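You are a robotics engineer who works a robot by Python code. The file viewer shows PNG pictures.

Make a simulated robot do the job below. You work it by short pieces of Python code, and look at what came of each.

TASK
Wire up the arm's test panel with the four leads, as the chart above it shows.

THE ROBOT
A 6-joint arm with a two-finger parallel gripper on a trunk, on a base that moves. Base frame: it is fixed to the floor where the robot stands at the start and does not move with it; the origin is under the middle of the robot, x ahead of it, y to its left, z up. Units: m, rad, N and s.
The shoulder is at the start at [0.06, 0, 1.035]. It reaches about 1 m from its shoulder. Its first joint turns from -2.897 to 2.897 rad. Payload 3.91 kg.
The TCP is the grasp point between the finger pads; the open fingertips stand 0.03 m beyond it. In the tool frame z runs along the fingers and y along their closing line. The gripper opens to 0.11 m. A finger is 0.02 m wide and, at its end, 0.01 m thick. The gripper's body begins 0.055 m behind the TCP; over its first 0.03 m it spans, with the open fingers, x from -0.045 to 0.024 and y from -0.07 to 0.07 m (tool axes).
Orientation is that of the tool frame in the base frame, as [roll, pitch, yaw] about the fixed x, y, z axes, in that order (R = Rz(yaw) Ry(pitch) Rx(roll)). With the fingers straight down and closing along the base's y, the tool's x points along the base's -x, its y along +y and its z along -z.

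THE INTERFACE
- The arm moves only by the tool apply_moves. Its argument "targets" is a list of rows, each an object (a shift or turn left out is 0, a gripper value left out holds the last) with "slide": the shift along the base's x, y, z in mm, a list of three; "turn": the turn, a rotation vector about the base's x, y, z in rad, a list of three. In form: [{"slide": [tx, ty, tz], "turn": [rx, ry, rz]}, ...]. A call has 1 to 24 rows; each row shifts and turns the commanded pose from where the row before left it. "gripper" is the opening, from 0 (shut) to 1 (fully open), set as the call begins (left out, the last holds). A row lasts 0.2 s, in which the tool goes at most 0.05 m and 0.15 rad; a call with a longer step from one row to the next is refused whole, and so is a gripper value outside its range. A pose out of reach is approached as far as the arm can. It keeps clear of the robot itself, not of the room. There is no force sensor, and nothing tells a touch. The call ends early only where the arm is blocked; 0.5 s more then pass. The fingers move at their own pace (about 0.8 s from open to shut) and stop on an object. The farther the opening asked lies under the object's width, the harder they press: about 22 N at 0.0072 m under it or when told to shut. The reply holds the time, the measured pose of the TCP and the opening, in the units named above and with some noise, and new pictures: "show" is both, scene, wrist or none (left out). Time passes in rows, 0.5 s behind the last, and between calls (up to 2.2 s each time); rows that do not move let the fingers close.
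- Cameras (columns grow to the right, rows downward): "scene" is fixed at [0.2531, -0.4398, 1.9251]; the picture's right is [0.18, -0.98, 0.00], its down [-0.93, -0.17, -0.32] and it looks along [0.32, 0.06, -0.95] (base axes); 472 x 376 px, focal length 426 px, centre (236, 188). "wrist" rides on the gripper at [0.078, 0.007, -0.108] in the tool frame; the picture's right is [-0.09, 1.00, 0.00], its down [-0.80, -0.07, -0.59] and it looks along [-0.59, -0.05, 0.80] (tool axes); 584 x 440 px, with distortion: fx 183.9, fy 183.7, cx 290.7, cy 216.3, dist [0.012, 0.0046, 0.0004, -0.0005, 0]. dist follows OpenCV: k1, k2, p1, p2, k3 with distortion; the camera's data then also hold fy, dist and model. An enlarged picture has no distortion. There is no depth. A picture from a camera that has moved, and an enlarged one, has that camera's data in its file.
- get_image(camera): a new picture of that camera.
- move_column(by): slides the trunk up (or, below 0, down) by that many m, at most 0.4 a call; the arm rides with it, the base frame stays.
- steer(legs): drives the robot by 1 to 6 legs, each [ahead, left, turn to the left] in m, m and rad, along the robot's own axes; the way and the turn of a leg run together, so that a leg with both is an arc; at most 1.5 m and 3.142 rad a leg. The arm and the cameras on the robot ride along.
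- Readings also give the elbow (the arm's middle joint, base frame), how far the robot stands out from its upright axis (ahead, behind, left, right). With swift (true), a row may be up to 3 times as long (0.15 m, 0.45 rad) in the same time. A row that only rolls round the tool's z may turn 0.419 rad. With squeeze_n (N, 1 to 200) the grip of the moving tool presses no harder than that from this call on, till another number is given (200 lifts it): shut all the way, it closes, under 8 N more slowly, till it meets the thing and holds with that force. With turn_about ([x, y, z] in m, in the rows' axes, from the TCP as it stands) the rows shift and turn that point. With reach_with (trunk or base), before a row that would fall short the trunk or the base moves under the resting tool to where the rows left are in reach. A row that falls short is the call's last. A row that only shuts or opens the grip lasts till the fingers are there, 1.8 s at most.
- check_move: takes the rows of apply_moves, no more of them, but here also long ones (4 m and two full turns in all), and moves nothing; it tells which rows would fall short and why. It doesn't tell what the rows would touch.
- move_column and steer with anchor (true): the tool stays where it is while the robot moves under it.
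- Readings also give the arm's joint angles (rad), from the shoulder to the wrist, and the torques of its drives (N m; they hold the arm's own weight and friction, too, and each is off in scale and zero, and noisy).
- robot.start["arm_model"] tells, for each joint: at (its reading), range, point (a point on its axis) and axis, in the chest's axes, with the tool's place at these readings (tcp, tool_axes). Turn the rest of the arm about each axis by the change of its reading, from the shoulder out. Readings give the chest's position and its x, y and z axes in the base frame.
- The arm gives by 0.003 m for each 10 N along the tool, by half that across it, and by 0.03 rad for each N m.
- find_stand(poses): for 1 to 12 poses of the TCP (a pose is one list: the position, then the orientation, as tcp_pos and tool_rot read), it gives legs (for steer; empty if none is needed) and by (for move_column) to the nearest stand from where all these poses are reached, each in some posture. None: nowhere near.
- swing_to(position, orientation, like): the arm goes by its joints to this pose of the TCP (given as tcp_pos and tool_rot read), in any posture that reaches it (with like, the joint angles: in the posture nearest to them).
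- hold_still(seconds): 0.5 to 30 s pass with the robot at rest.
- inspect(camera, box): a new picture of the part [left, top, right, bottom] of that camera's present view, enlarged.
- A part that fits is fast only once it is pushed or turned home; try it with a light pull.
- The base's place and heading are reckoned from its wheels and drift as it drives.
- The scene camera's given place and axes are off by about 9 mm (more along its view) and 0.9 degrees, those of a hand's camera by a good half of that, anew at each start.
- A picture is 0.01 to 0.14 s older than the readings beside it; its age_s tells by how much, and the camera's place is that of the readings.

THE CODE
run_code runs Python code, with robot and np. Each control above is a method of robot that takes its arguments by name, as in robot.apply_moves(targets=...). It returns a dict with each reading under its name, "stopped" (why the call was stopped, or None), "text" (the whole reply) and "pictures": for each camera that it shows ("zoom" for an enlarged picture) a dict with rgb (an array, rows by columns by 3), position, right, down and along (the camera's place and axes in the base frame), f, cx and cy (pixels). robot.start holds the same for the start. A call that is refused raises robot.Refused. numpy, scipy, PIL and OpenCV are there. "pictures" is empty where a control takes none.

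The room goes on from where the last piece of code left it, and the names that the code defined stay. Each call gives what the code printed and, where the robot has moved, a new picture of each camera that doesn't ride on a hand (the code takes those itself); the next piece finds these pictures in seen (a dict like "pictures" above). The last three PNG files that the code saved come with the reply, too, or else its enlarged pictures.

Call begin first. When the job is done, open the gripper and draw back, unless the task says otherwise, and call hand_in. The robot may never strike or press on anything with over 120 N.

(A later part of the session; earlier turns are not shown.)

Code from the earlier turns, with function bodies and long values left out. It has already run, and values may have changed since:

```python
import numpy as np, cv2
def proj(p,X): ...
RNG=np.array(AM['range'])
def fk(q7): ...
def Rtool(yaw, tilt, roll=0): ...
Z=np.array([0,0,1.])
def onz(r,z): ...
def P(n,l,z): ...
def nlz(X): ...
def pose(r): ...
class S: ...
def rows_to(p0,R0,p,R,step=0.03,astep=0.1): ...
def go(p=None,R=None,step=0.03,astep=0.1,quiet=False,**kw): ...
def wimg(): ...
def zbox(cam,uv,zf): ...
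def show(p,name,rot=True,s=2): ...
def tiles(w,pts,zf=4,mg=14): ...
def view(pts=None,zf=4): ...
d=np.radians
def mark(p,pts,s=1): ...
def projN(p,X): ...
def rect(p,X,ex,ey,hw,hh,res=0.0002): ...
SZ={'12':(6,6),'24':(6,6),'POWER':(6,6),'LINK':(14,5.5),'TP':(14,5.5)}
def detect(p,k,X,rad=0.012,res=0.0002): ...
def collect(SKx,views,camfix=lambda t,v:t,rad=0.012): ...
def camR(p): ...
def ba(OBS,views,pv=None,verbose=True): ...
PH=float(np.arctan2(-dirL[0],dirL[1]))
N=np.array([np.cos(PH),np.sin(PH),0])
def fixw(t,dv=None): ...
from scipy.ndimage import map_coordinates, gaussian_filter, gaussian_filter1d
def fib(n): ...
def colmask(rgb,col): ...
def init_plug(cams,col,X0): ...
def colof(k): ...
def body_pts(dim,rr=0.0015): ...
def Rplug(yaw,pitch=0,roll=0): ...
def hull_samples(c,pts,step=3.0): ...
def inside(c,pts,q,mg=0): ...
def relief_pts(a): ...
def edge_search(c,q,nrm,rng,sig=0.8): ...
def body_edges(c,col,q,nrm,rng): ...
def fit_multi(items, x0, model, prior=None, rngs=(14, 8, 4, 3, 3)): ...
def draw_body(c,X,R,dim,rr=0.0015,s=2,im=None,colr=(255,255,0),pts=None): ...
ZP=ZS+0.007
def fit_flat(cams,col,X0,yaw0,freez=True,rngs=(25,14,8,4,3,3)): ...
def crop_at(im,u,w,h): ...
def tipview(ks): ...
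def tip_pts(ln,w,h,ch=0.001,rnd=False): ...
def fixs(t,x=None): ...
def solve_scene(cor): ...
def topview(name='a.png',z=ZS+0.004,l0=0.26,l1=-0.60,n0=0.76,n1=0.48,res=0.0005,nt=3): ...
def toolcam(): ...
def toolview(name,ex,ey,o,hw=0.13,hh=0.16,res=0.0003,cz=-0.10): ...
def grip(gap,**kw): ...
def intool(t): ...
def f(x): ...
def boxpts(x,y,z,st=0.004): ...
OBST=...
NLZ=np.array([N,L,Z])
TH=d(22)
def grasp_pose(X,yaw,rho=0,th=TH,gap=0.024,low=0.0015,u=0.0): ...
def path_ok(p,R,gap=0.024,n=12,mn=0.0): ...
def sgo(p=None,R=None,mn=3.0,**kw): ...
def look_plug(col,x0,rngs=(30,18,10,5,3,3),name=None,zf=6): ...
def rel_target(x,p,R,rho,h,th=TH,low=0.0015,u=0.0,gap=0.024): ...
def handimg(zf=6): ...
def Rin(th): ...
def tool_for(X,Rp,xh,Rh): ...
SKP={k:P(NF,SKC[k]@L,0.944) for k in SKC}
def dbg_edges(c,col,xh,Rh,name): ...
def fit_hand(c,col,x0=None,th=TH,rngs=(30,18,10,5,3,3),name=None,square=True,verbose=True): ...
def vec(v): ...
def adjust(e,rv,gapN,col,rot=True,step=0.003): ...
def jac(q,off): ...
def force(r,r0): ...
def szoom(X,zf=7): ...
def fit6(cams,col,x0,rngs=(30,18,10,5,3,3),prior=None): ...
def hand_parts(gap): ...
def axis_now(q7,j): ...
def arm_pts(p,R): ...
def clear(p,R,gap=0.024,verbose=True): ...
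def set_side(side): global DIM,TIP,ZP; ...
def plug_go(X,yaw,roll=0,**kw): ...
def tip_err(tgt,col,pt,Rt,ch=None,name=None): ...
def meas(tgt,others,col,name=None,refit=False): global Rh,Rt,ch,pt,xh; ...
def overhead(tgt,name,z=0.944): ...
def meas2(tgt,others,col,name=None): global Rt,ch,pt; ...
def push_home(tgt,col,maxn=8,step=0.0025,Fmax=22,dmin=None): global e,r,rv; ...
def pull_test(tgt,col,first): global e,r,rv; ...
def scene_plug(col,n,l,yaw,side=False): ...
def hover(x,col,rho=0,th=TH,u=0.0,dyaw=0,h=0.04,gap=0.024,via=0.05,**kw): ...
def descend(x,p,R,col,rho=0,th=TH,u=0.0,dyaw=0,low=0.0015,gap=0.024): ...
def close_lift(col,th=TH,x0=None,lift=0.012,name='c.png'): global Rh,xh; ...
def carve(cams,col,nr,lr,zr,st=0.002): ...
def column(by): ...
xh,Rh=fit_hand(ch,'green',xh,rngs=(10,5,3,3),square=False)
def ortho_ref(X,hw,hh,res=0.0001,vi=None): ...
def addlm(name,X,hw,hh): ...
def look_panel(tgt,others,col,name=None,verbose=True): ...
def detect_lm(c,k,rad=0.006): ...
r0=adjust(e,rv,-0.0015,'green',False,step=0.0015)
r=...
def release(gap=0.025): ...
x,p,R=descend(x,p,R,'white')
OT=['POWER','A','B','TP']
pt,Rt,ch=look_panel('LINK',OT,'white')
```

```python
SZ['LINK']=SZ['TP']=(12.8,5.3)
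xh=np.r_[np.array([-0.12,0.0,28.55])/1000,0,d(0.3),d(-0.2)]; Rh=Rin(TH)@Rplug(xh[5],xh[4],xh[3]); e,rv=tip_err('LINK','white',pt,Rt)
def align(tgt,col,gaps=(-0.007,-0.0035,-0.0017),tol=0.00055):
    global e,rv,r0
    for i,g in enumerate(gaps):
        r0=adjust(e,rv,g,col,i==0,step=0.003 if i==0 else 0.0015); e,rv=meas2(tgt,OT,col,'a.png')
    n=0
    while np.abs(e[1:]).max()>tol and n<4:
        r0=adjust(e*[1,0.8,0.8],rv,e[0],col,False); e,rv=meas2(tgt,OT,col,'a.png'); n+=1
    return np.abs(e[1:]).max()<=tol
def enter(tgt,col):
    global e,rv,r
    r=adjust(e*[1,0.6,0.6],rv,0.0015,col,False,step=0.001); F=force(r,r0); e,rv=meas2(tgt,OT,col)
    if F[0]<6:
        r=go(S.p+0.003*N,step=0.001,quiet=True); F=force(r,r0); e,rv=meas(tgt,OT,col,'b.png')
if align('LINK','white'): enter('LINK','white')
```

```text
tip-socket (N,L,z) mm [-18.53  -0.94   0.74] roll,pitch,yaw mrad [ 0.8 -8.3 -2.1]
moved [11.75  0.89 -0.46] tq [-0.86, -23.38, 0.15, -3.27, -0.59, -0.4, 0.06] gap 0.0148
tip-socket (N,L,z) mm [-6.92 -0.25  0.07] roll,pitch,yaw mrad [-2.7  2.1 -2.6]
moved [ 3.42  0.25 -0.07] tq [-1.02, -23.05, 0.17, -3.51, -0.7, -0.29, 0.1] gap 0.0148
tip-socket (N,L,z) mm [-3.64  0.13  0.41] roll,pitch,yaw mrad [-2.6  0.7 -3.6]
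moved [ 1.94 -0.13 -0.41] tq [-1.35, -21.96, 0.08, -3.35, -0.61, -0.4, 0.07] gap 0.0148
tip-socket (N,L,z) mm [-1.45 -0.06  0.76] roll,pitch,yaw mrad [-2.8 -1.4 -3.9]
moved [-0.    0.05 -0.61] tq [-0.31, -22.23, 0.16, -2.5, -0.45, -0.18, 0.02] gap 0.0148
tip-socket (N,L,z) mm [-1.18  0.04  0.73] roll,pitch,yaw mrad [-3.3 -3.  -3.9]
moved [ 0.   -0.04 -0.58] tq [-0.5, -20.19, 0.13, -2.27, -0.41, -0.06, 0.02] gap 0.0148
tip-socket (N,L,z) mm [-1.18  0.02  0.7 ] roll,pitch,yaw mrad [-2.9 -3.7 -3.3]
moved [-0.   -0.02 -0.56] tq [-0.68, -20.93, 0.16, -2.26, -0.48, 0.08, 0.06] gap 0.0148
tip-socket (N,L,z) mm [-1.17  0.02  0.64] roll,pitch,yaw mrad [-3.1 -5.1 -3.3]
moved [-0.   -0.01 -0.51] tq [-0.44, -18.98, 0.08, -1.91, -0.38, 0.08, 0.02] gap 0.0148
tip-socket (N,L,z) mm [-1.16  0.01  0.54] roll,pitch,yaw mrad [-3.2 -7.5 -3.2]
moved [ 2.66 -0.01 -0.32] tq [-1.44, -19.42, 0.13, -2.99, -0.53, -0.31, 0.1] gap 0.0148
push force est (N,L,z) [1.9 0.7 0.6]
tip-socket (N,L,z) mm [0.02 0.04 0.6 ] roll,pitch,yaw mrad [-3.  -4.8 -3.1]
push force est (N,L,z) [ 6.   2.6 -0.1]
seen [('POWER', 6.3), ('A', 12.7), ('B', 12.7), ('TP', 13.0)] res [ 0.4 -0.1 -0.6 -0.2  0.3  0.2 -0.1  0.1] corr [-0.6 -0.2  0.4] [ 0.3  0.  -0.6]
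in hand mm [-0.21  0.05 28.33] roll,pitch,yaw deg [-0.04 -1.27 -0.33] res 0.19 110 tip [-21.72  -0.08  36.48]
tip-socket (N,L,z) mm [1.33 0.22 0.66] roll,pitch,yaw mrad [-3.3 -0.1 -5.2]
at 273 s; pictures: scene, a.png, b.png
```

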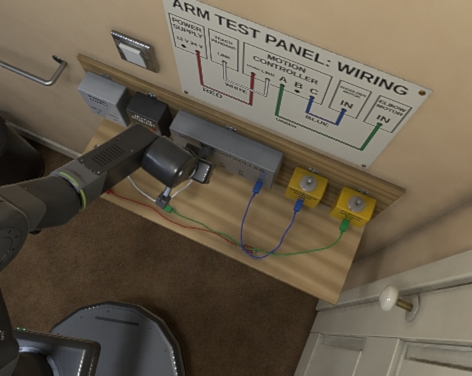

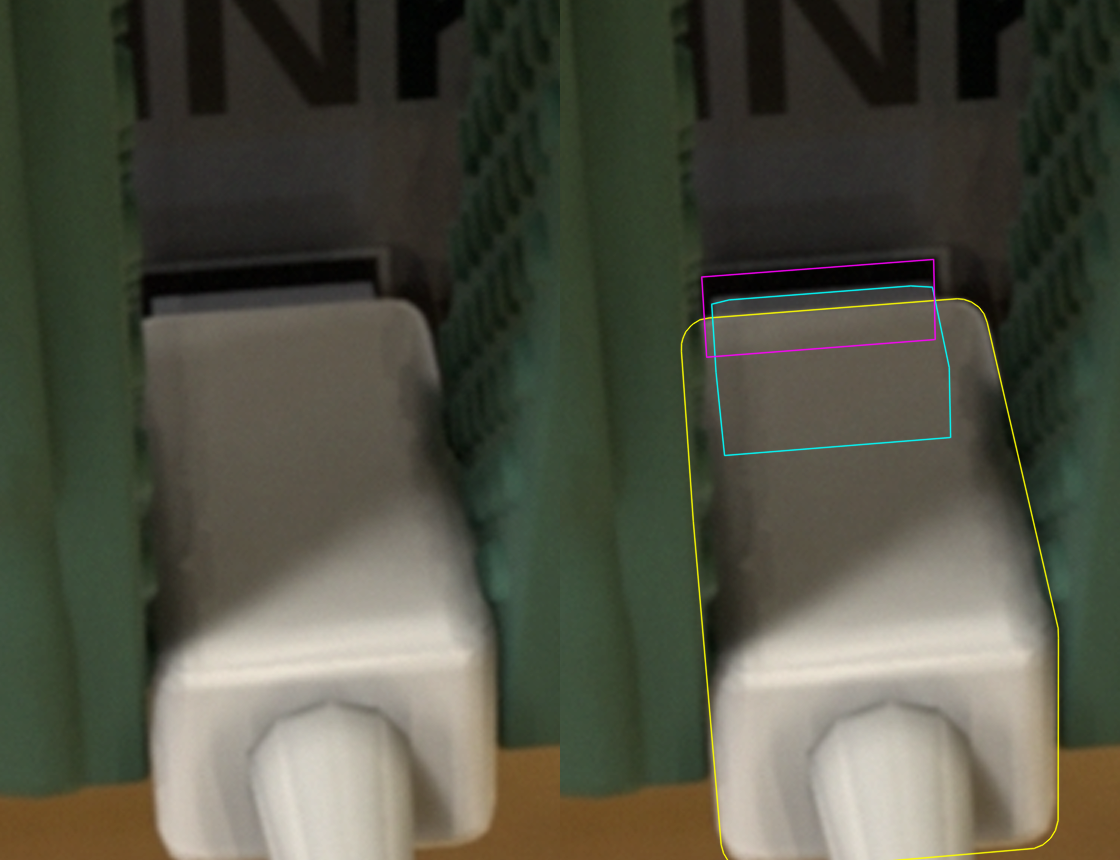

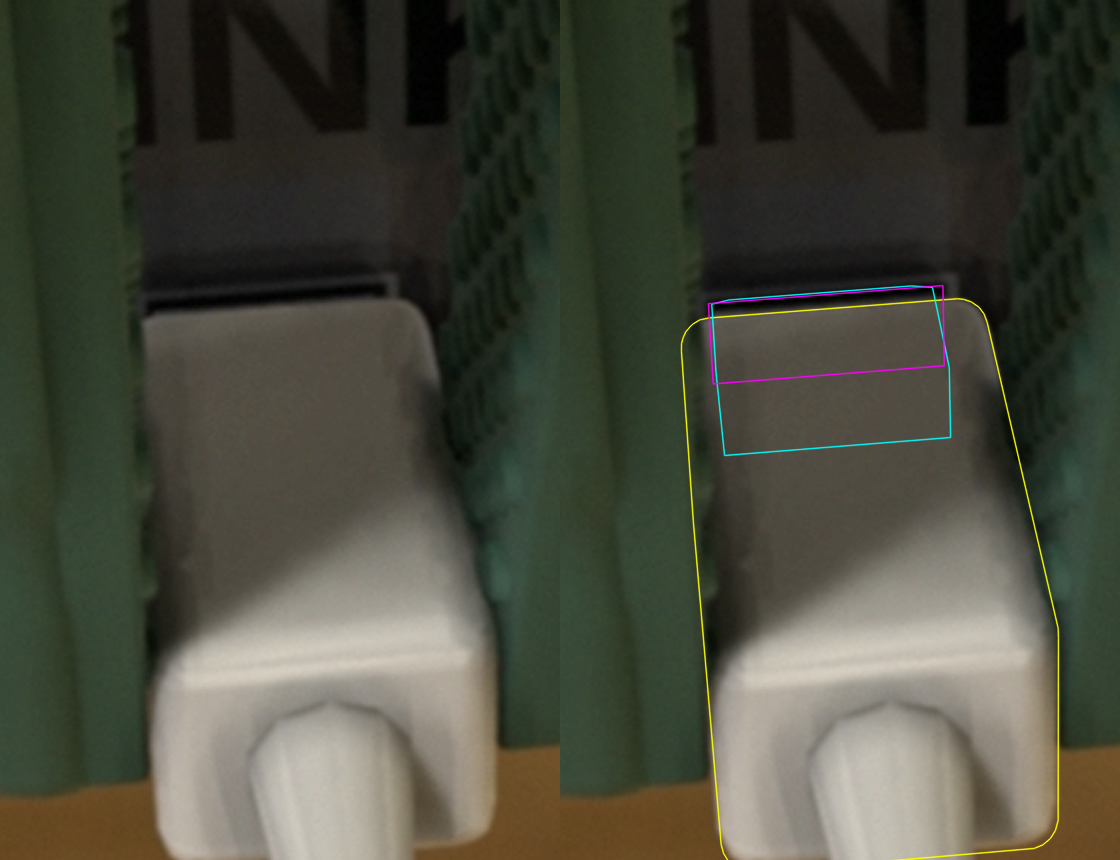

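```python
r0=dict(r0); r0['joint torques']=[-1.02,-23.05,0.17,-3.51,-0.7,-0.29,0.1]
force(S.last,r0)
r=go(S.p+0.0027*Z,step=0.001,quiet=True); force(r,r0); e,rv=meas('LINK',OT,'white','a.png')
r=go(S.p+0.002*N,step=0.001,quiet=True); force(r,r0); e,rv=meas('LINK',OT,'white','b.png')
```

```text
push force est (N,L,z) [ 7.5  1.8 -6.8]
push force est (N,L,z) [ 6.1  1.6 -1.9]
seen [('POWER', 6.3), ('A', 12.8), ('B', 12.7), ('TP', 13.0)] res [ 0.5 -0.2 -0.7 -0.   0.4  0.1 -0.1  0.1] corr [-0.4  0.2  0.7] [ 0.3 -0.1 -0.2]
in hand mm [-0.19  0.03 28.39] roll,pitch,yaw deg [-0.1  -0.83 -0.46] res 0.14 111 tip [-21.64  -0.16  36.7 ]
tip-socket (N,L,z) mm [1.91 0.35 0.67] roll,pitch,yaw mrad [-3.3  1.9 -6.2]
push force est (N,L,z) [10.1 -0.  -4. ]
seen [('POWER', 6.3), ('A', 12.7), ('B', 12.7), ('TP', 13.1)] res [ 0.7 -0.1 -0.5 -0.6  0.1  0.5 -0.3  0.2] corr [-0.3  1.  -0.1] [-0.8  0.1 -1.2]
in hand mm [-0.16  0.02 28.38] roll,pitch,yaw deg [-0.25 -0.56 -0.57] res 0.19 111 tip [-21.56  -0.21  36.79]
tip-socket (N,L,z) mm [2.35 0.31 0.7 ] roll,pitch,yaw mrad [-2.3  7.6 -4.5]
at 274 s; pictures: scene, a.png, b.png
```

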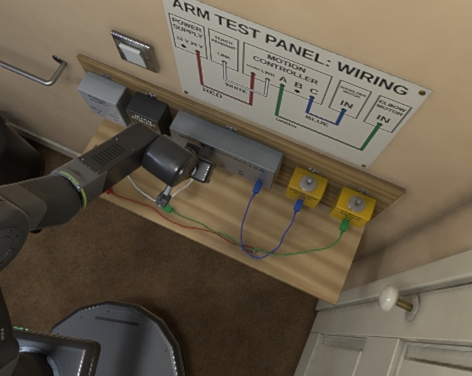

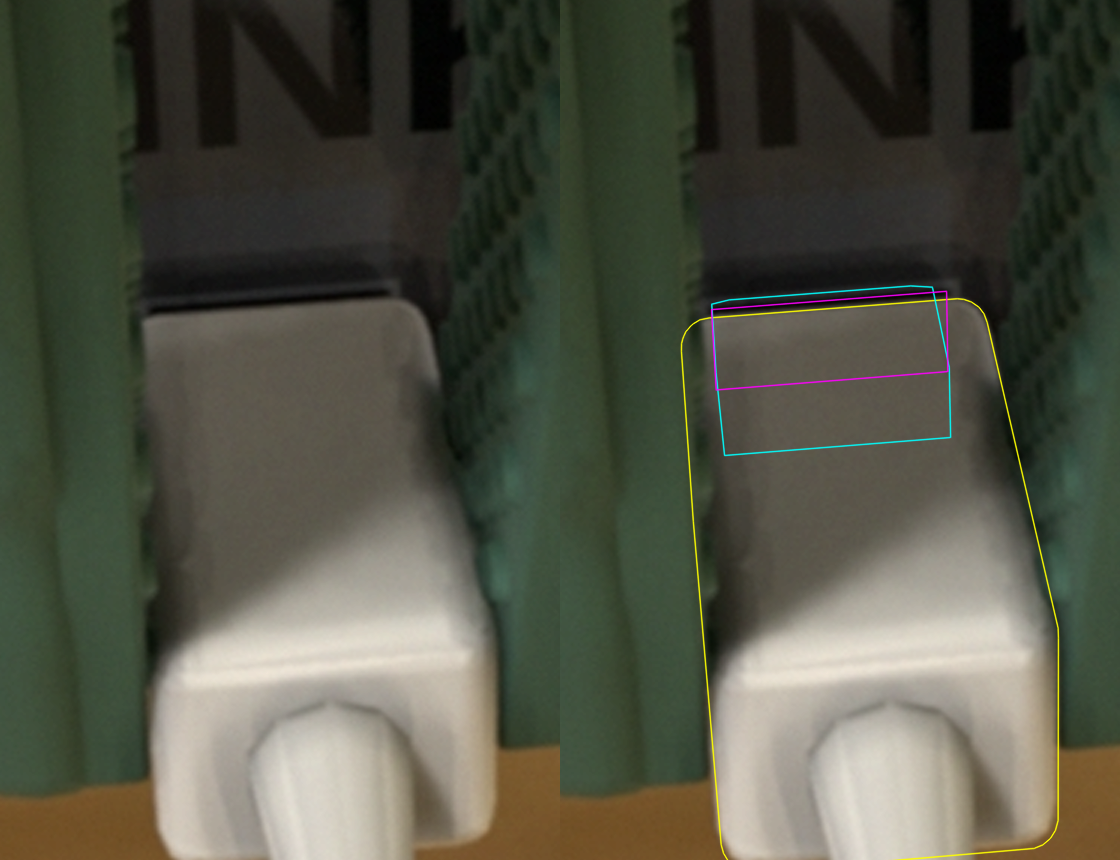

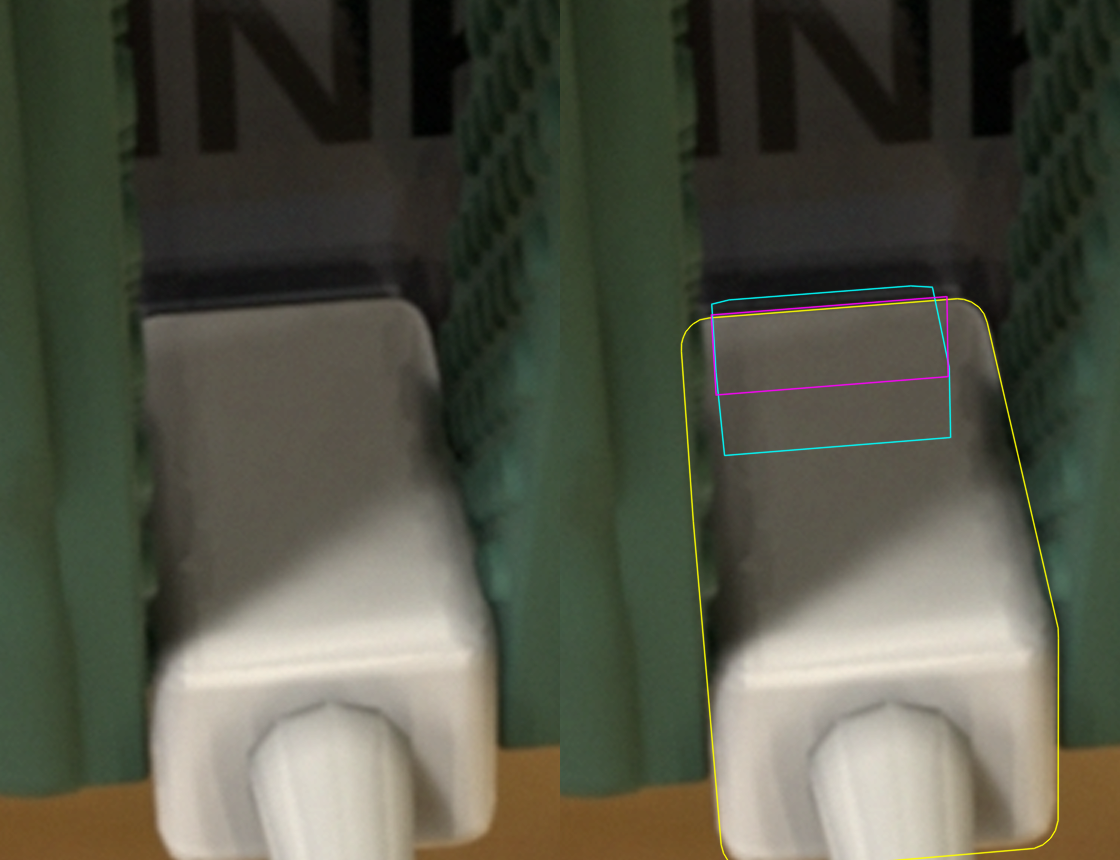

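```python
go(S.p+0.001*Z,quiet=True)
push_home('LINK','white',step=0.002,Fmax=20,dmin=0.0058); fit_hand(ch,'white',xh,rngs=(10,5,3,3)); overhead('LINK','b.png',0.951)
```

```text
push force est (N,L,z) [12.9 -1.  -3. ]
tip-socket (N,L,z) mm [3.05 0.3  0.73] roll,pitch,yaw mrad [-1.3 12.9 -4.1]
push force est (N,L,z) [10.7 -0.1 -2.7]
tip-socket (N,L,z) mm [6.08 0.3  0.77] roll,pitch,yaw mrad [-1.8 12.2 -4.9]
push force est (N,L,z) [13.6 -0.7 -3.6]
tip-socket (N,L,z) mm [7.35 0.3  0.76] roll,pitch,yaw mrad [-1.1 12.6 -3.6]
push force est (N,L,z) [19.1 -1.7 -5.4]
tip-socket (N,L,z) mm [7.47 0.26 0.76] roll,pitch,yaw mrad [-0.7 19.5 -4.4]
home
in hand mm [-0.21  0.01 28.53] roll,pitch,yaw deg [-0.16 -0.58 -0.44] res 0.18 118 tip [-21.62  -0.16  36.94]
at 277 s; pictures: scene, a.png, b.png
```

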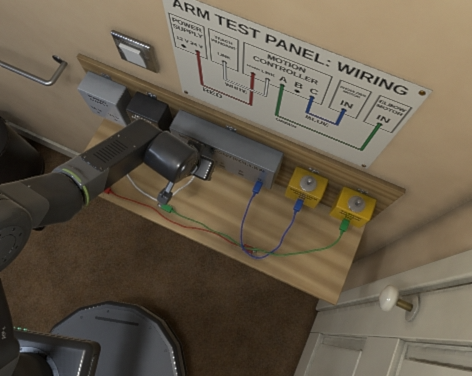

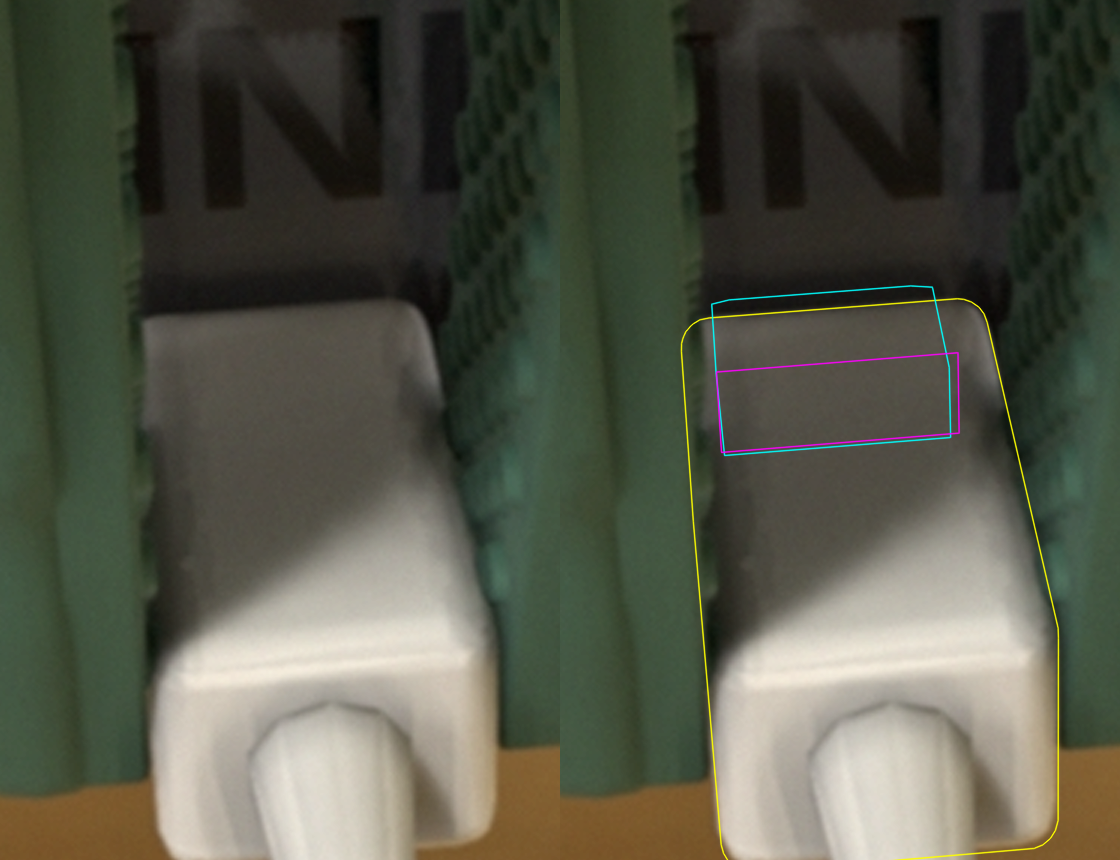

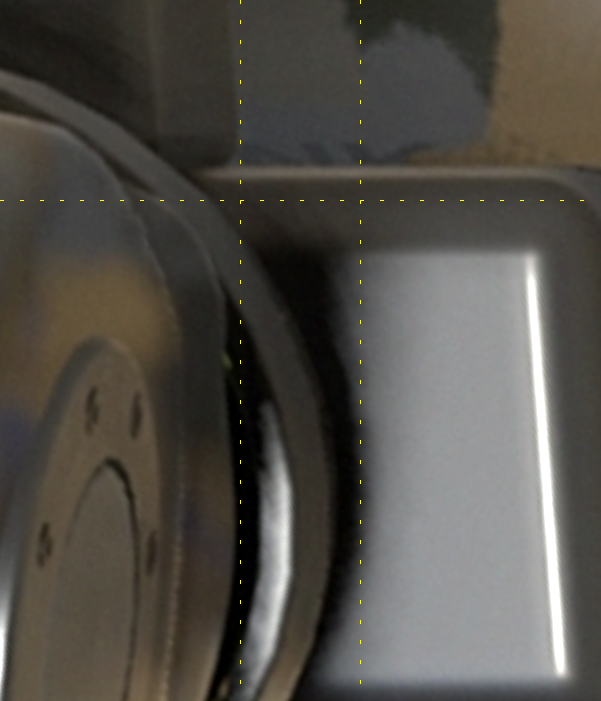

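```python
go(S.p-0.001*Z-0.002*N,quiet=True)
pull_test('LINK','white',0.005)
release()
OBST['plug_LINK']=([0.64,-0.128,0.936],[0.69,-0.11,0.952])
sgo(P(0.52,-0.05,1.06),Rtool(PH,TH)); show(wimg(),'b.png')
sgo(P(0.42,0.2,1.08),Rtool(PH,TH)); T=topview(); overhead('LINK','c.png',0.951)
```

```text
push force est (N,L,z) [ 2.8 -1.7 -1.8]
tip-socket (N,L,z) mm [7.44 0.24 0.8 ] roll,pitch,yaw mrad [-2.   2.2 -2.9]
push force est (N,L,z) [-0.5 -0.7 -0.9]
tip-socket (N,L,z) mm [7.41 0.25 0.82] roll,pitch,yaw mrad [-2.9  0.7 -4.3]
push force est (N,L,z) [-3.2 -1.8 -0.7]
tip-socket (N,L,z) mm [7.38 0.25 0.83] roll,pitch,yaw mrad [-3.  -2.7 -3.1]
push force est (N,L,z) [ 2.7 -2.6 -3.4]
tip-socket (N,L,z) mm [7.32 0.27 0.8 ] roll,pitch,yaw mrad [-2.8  0.3 -3.1]
gap 0.0252 None
at [ 0.6097 -0.1177  1.0443] err mm [-1.4218  0.0348  1.6168] rot mrad [ 4.4655 -2.5742 -1.4153] gap 0.0252 q [0.419, 0.609, 0.0, 1.492, 0.087, 0.658, -0.202]
at [ 0.5186 -0.0494  1.0615] err mm [-1.4161  0.6242  1.5   ] rot mrad [ 0.5551 -4.0267  3.2252] gap 0.0252 q [0.281, 0.393, 0.0, 1.794, 0.003, 0.567, -0.007]
at [0.4191 0.2004 1.0805] err mm [-0.8814  0.4296  0.5   ] rot mrad [ 2.4009 -2.03   -1.0242] gap 0.0252 q [-0.471, 0.264, 0.0, 1.976, -0.429, 0.656, 1.059]
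at 288 s; pictures: scene, b.png, a.png, c.png
```

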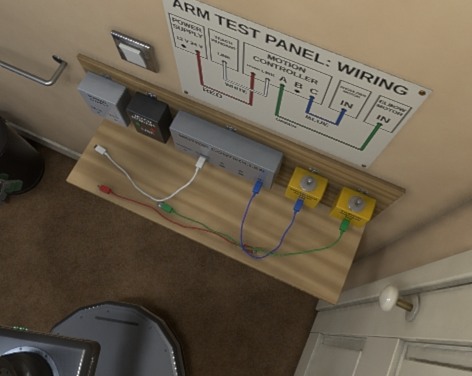

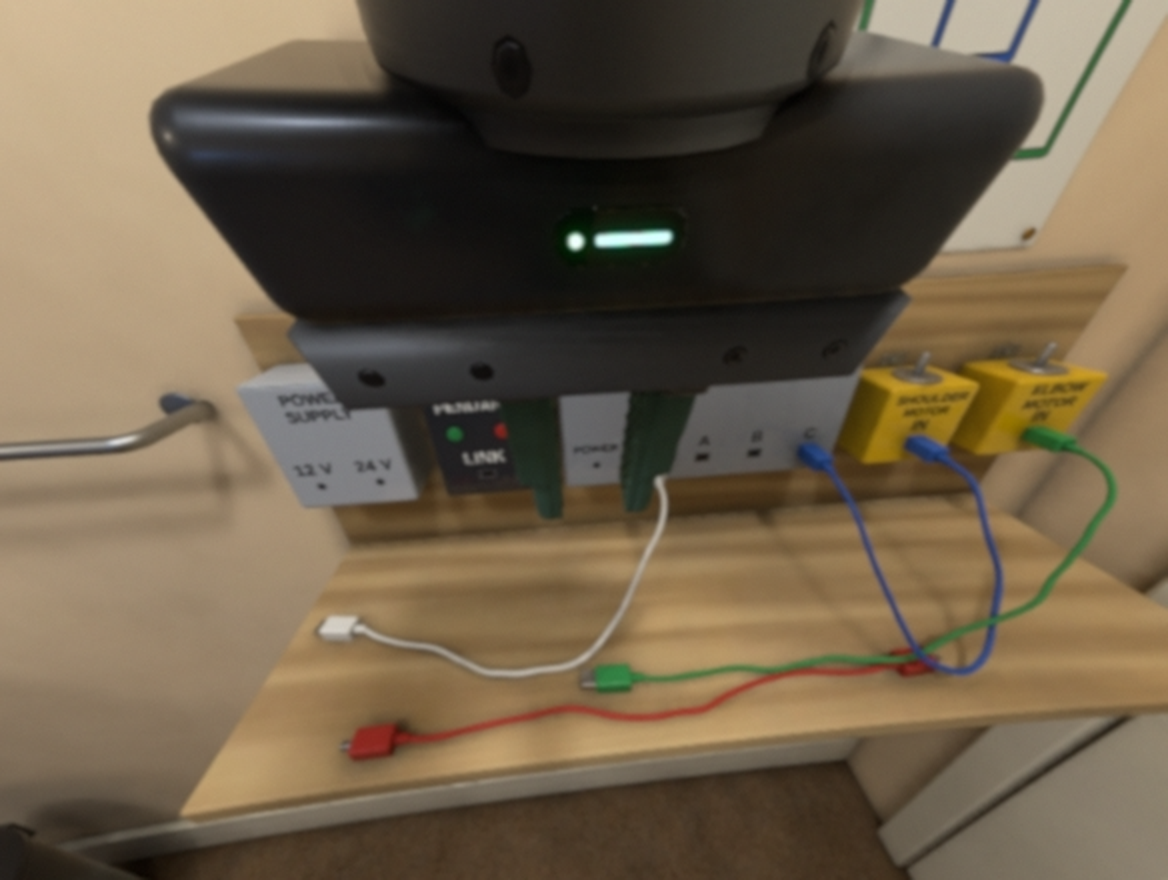

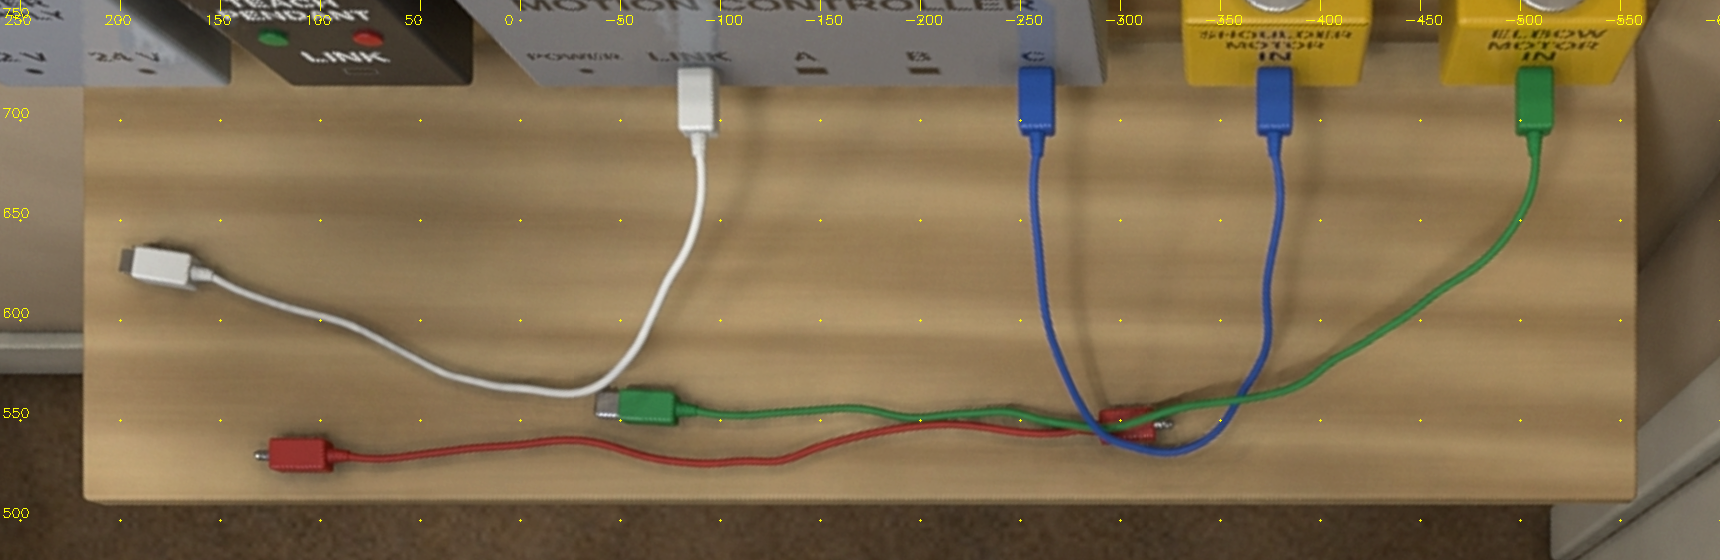

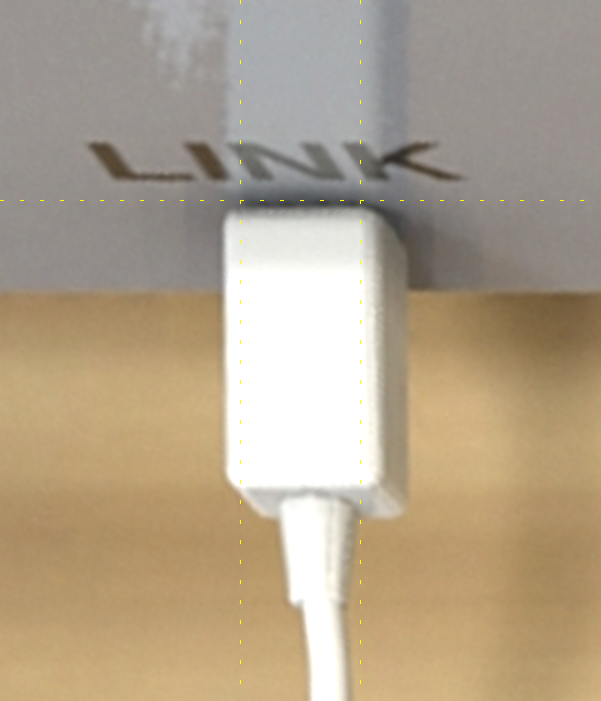

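```python
cS=szoom(P(0.60,-0.06,0.87),4); xg=scene_plug('green',0.556,-0.065,88)
sgo(P(0.50,-0.12,1.0),Rtool(PH+d(60),TH))
p,R,w=toolcam(); cW=fixw(zbox('wrist',proj(w,P(0.59,-0.06,0.88)),2.5))
sgo(P(0.55,0.02,1.03),Rtool(PH-d(25),d(15)))
p,R,w=toolcam(); cW2=fixw(zbox('wrist',proj(w,P(0.59,-0.06,0.88)),2.0))
_cm=colmask
def colmask(rgb,col):
    if col!='white': return _cm(rgb,col)
    f=gaussian_filter(rgb.astype(np.float32),(0.5,0.5,0)); r,g,b=f[...,0],f[...,1],f[...,2]; s=r+g+b+1e-3
    return ((r-b)/s<0.12)&(s>200)&((r-b)/s>-0.03)&(np.abs(r-g)/s<0.05)
QW=carve([cS,cW,cW2],'white',(0.53,0.645),(-0.14,0.03),(0.82,0.96),0.0015)
for z in np.arange(0.825,0.95,0.01):
    q=QW[np.abs(QW[:,2]-z)<0.002]; print(round(z,3),np.median(q,0)[:2] if len(q) else None,len(q))
show(cW,'a.png',s=1.5); show(cW2,'b.png',s=1.5)
```

```text
green [555.5646 -65.6316 826.    ] yaw 86.7 res 0.04 70
at [ 0.4995 -0.1212  1.0006] err mm [-0.45   -1.2432  0.6   ] rot mrad [10.4724  2.0415 -3.1376] gap 0.0252 q [0.623, 0.604, 0.0, 1.59, 0.483, 0.937, -1.676]
at [0.5492 0.0209 1.0308] err mm [-0.8039  0.9038  0.8   ] rot mrad [-0.8037 -5.3632  0.7506] gap 0.0252 q [0.073, 0.534, 0.0, 1.705, -0.246, 0.698, 0.812]
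0.825 [ 0.566  -0.0005] 429
0.835 [ 0.563 -0.005] 613
0.845 [ 0.56   -0.0185] 500
0.855 [ 0.557 -0.038] 259
0.865 [ 0.56   -0.0575] 230
0.875 [ 0.5675 -0.0665] 167
0.885 [ 0.575  -0.0755] 80
0.895 [ 0.581 -0.083] 114
0.905 [ 0.5885 -0.0905] 120
0.915 [ 0.5975 -0.098 ] 86
0.925 [ 0.6065 -0.107 ] 153
0.935 [ 0.6215 -0.116 ] 193
0.945 [ 0.629 -0.119] 1
at 295 s; pictures: scene, a.png, b.png
```

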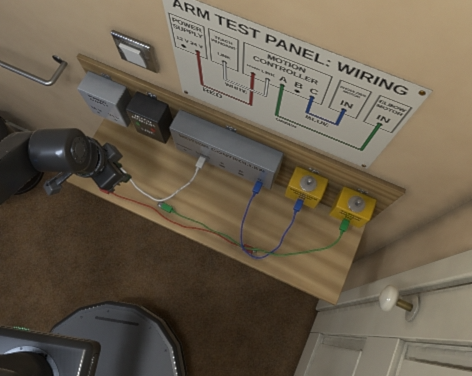

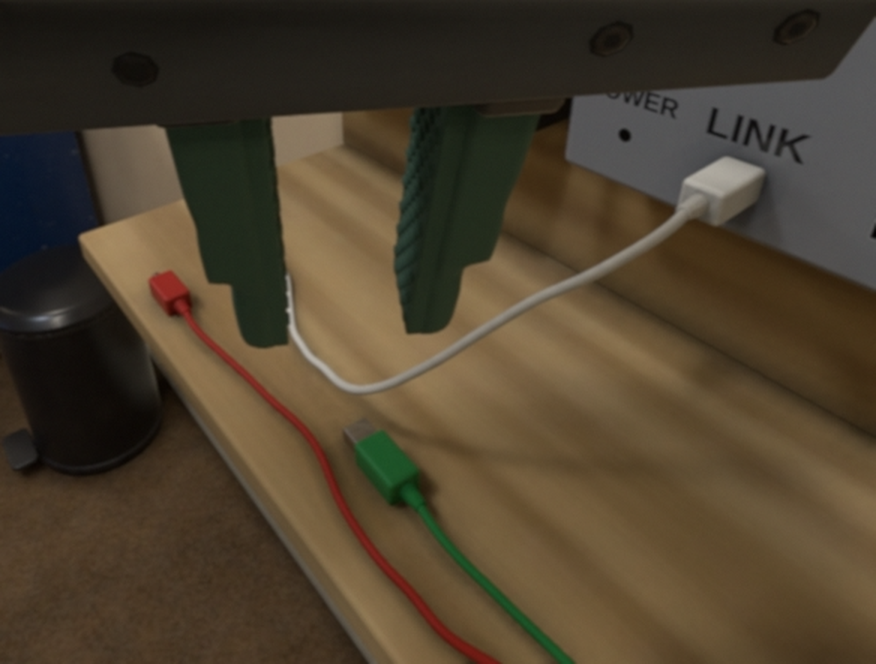

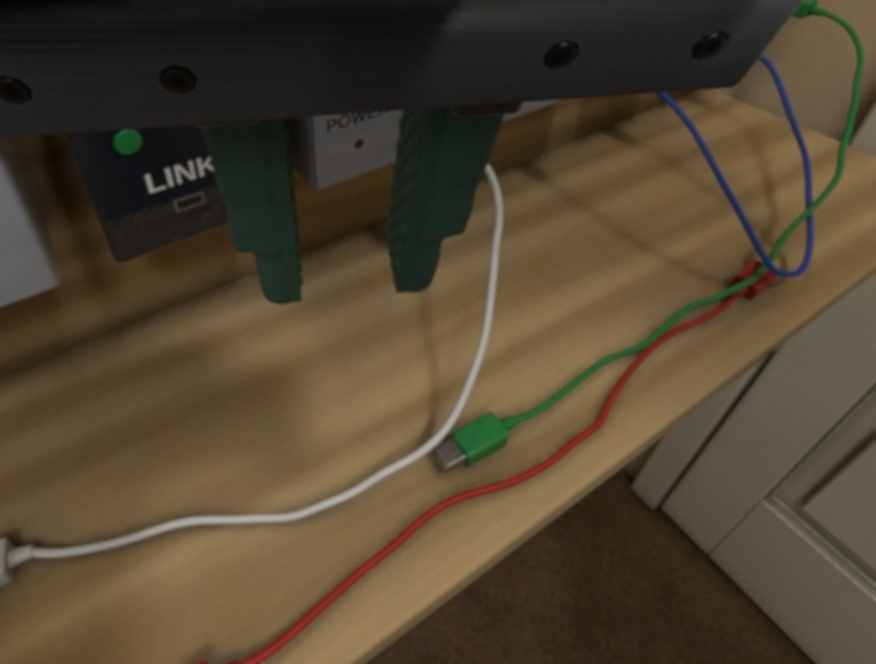

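```python
from scipy.spatial import cKDTree
def polyl(a,n=8): a=np.array(a); return np.vstack([np.linspace(a[i],a[i+1],n) for i in range(len(a)-1)])@NLZ
CW=polyl([(0.557,-0.038,0.855),(0.56,-0.0575,0.865),(0.5675,-0.0665,0.875),(0.575,-0.0755,0.885),(0.581,-0.083,0.895),(0.5885,-0.0905,0.905),(0.5975,-0.098,0.915),(0.6065,-0.107,0.925),(0.6215,-0.116,0.935),(0.646,-0.119,0.944)])
CB=polyl([(0.52,-0.30,0.85),(0.535,-0.285,0.87),(0.565,-0.272,0.9),(0.595,-0.267,0.922),(0.646,-0.269,0.944)])
def cabdist(p,R,C,gap=0.022):
    Cl=(C-p)@R; best=(9,'')
    for k,Q in hand_parts(gap).items():
        if k=='wrist': continue
        dd=cKDTree(Q).query(Cl)[0].min()
        if k in('rail','hous','bump') and ((Cl>Q.min(0))&(Cl<Q.max(0))).all(1).any(): dd=-dd-0.001
        best=min(best,(round(dd*1000,1),k))
    return float(best[0]),best[1]
for th in (30,35,38,42):
  for dy in (0,-8):
    pg,Rg,up=grasp_pose(xg[:3],xg[3]+d(dy),0,d(th),0.022,u=0.001)
    print(th,dy,[cabdist(pg-t*Rg[:,2],Rg,CW) for t in (0,0.03,0.06,0.1)],[cabdist(pg-t*Rg[:,2],Rg,CB) for t in (0,0.03,0.06)],end=' '); clear(pg,Rg)
```

```text
30 0 [(-2.4, 'rail'), (6.7, 'rail'), (9.0, ''), (9.0, '')] [(9.0, ''), (9.0, ''), (9.0, '')] [(1.5, 'fing', 'shelf'), (28.9, 'hous', 'plug_LINK'), (34.1, 'rail', 'plug_LINK'), (53.5, 'neck', 'plug_LINK')] [ 0.76  1.05  1.54 -2.52 -0.89  0.66]
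30 -8 [(1.9, 'hous'), (9.0, ''), (9.0, ''), (9.0, '')] [(9.0, ''), (9.0, ''), (9.0, '')] [(1.5, 'fing', 'shelf'), (34.1, 'hous', 'plug_LINK'), (39.2, 'rail', 'plug_LINK'), (64.2, 'neck', 'plug_LINK')] [ 0.77  1.03  1.6  -2.42 -0.81  0.69]
35 0 [(-1.9, 'hous'), (9.0, ''), (9.0, ''), (9.0, '')] [(9.0, ''), (9.0, ''), (9.0, '')] [(1.5, 'fing', 'shelf'), (29.2, 'hous', 'plug_LINK'), (34.8, 'rail', 'plug_LINK'), (56.5, 'neck', 'plug_LINK')] [ 0.79  1.08  1.52 -2.46 -0.96  0.6 ]
35 -8 [(6.8, 'hous'), (9.0, ''), (9.0, ''), (9.0, '')] [(9.0, ''), (9.0, ''), (9.0, '')] [(1.5, 'fing', 'shelf'), (36.2, 'hous', 'plug_LINK'), (41.5, 'rail', 'plug_LINK'), (65.4, 'rail', 'shelf')] [ 0.79  1.06  1.6  -2.35 -0.88  0.62]
38 0 [(4.8, 'hous'), (9.0, ''), (9.0, ''), (9.0, '')] [(9.0, ''), (9.0, ''), (9.0, '')] [(1.5, 'fing', 'shelf'), (29.6, 'hous', 'plug_LINK'), (35.7, 'rail', 'plug_LINK'), (58.9, 'neck', 'plug_LINK')] [ 0.8   1.1   1.51 -2.43 -1.    0.57]
38 -8 [(9.0, ''), (9.0, ''), (9.0, ''), (9.0, '')] [(9.0, ''), (9.0, ''), (9.0, '')] [(1.5, 'fing', 'shelf'), (37.5, 'hous', 'plug_LINK'), (43.1, 'rail', 'plug_LINK'), (59.0, 'cam', 'shelf')] [ 0.81  1.08  1.59 -2.32 -0.92  0.58]
42 0 [(9.0, ''), (9.0, ''), (9.0, ''), (9.0, '')] [(9.0, ''), (9.0, ''), (9.0, '')] [(1.5, 'fing', 'shelf'), (30.3, 'hous', 'plug_LINK'), (37.3, 'rail', 'plug_LINK'), (48.8, 'cam', 'shelf')] [ 0.82  1.12  1.49 -2.4  -1.06  0.53]
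42 -8 [(9.0, ''), (9.0, ''), (9.0, ''), (9.0, '')] [(9.0, ''), (9.0, ''), (9.0, '')] [(1.5, 'fing', 'shelf'), (39.6, 'hous', 'plug_LINK'), (45.4, 'rail', 'plug_LINK'), (48.8, 'cam', 'shelf')] [ 0.83  1.1   1.58 -2.28 -0.97  0.53]
at 295 s; pictures: none, as the robot has not moved
```

```python
RNG=RNG.copy(); RNG[5,0]=0.05; RNG[4]=[-2.0,2.0]
T38=d(38); grip(0.022)
pg,Rg,up=grasp_pose(xg[:3],xg[3]+d(-5),0,T38,0.022,u=0.0012); clear(pg,Rg)
sgo(P(0.50,-0.12,1.03),Rtool(PH+d(45),d(30)))
sgo(pg-0.08*Rg[:,2]+0.07*Z,Rg)
sgo(pg-0.08*Rg[:,2],Rg,step=0.02)
sgo(pg-0.035*Rg[:,2],Rg,step=0.012)
x,p,R=look_plug('green',xg,name='a.png'); show(wimg(),'b.png')
```

```text
gap 0.0218 None
[(1.5, 'fing', 'shelf'), (34.5, 'hous', 'plug_LINK'), (40.2, 'rail', 'plug_LINK'), (42.5, 'arm', 'boxes')] [ 0.63  1.06  1.34  0.76  1.06 -2.27]
at [ 0.4986 -0.119   1.0309] err mm [-1.3962  0.9827  0.9   ] rot mrad [ 5.3986 -2.2481 -3.9084] gap 0.0218 q [0.672, 0.518, 0.0, 1.641, 0.653, 0.878, -1.576]
at [ 0.544  -0.1306  0.9834] err mm [-1.8983  0.8363  0.0622] rot mrad [5.0182 1.3326 4.5011] gap 0.0218 q [0.71, 0.822, 0.0, 1.307, 0.663, 1.302, -2.14]
at [ 0.5449 -0.1306  0.9128] err mm [-0.978   0.8905 -0.5378] rot mrad [ 4.5446 -1.9275  0.9165] gap 0.0218 q [0.712, 0.946, 0.0, 1.318, 0.691, 1.196, -2.229]
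at [ 0.5488 -0.1041  0.8772] err mm [-1.1028 -0.0411 -0.6773] rot mrad [ 4.7922 -0.2266  2.266 ] gap 0.0218 q [0.667, 1.004, 0.0, 1.337, 0.733, 1.115, -2.255]
plug [556.4579 -65.4059 826.0083] yaw 86.82 res 0.14 133 in tool [-1.2858 -2.9854 65.2379]
at 304 s; pictures: scene, a.png, b.png
```

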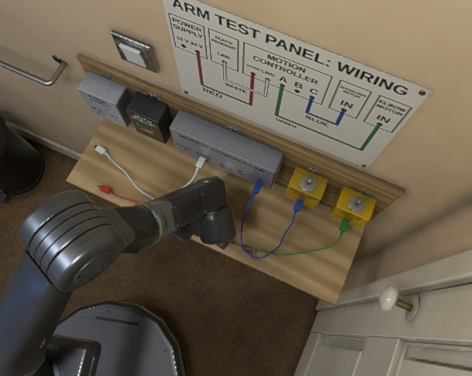

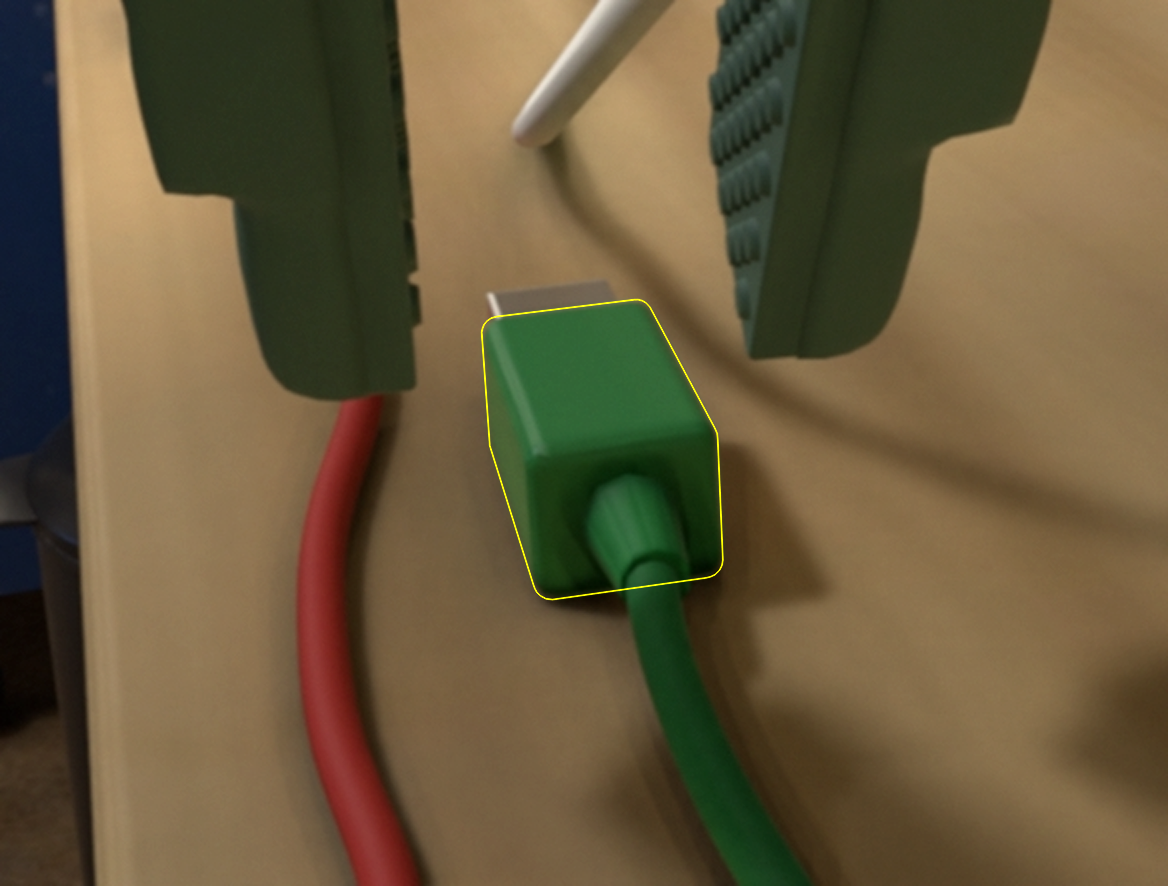

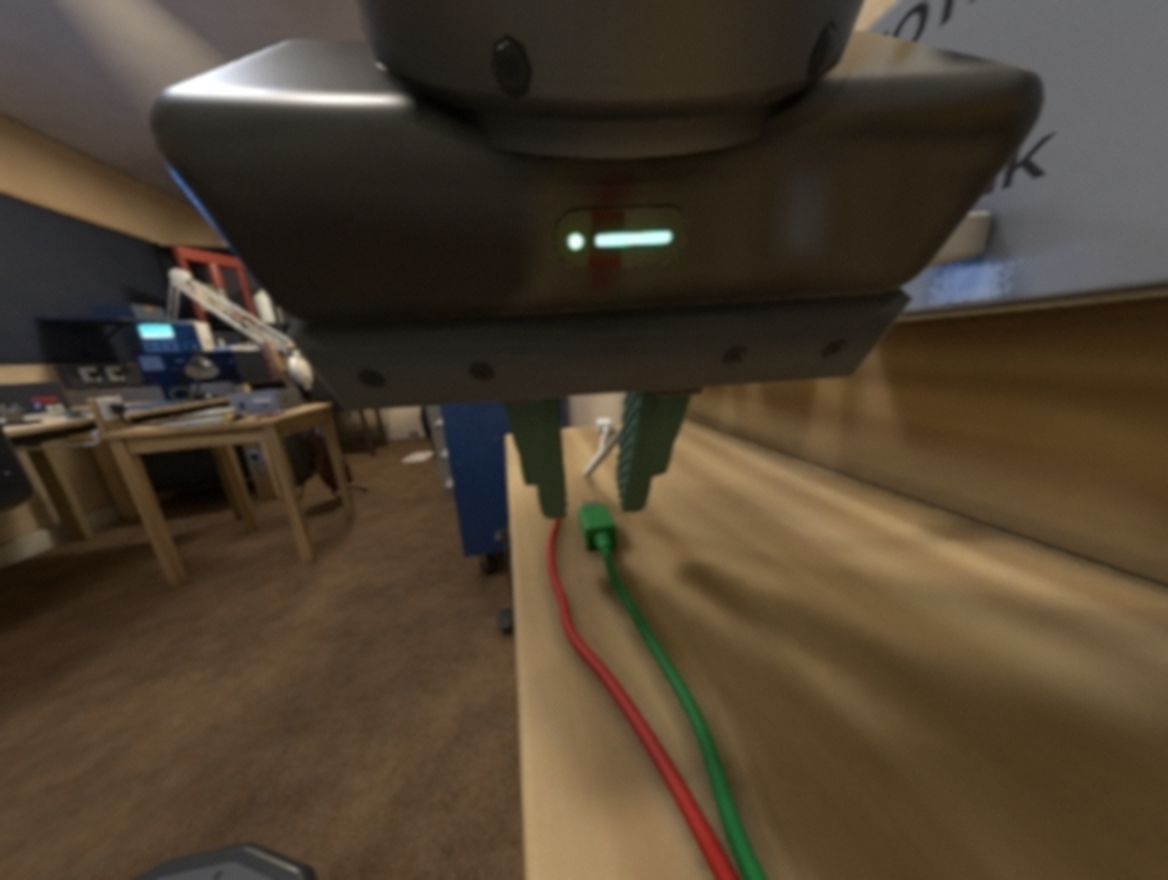

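```python
yaw=x[3]+d(-5)
for t,st,rot in ((0.016,0.008,True),(0.004,0.004,False),(0.0,0.002,False)):
    xt=x.copy(); xt[3]=yaw; a,B=rel_target(xt,p,R,0,0,T38,0.0017,0.0012,0.022); r=go(a-t*B[:,2],B if rot else S.R,step=st,quiet=True); print('tq',r['joint torques'])
    x,p,R=look_plug('green',x,name='a.png',rngs=(14,8,5,3,3))
xt=x.copy(); xt[3]=yaw; rel_target(xt,p,R,0,0,T38,0.0017,0.0012,0.022);
```

```text
to go mm [  6.4956  23.5243 -25.8672] mrad [-6.0322  0.9295  2.3111]
tq [-0.11, -26.1, 0.11, -1.5, -0.03, 0.63, 0.02]
plug [556.9285 -65.7695 825.9034] yaw 86.86 res 0.15 145 in tool [ 2.8024  0.2719 46.092 ]
to go mm [  1.0692   9.0263 -13.4199] mrad [-4.9071  0.497   2.0701]
tq [-0.82, -25.76, 0.13, -1.78, -0.04, 0.55, 0.07]
plug [557.673  -64.0103 826.3111] yaw 86.99 res 0.15 148 in tool [ 1.1885  0.1639 34.0257]
to go mm [ 0.3112  2.905  -2.9176] mrad [-6.2523  1.9394  1.5143]
tq [-0.26, -25.63, 0.19, -1.44, 0.0, 0.56, 0.01]
plug [556.5183 -65.9036 824.8774] yaw 87.07 res 0.23 125 in tool [ 2.301  -0.4206 29.7764]
to go mm [ 0.163  -0.7612 -0.3723] mrad [-1.9614 -7.5794  2.5731]
at 307 s; pictures: scene, a.png
```

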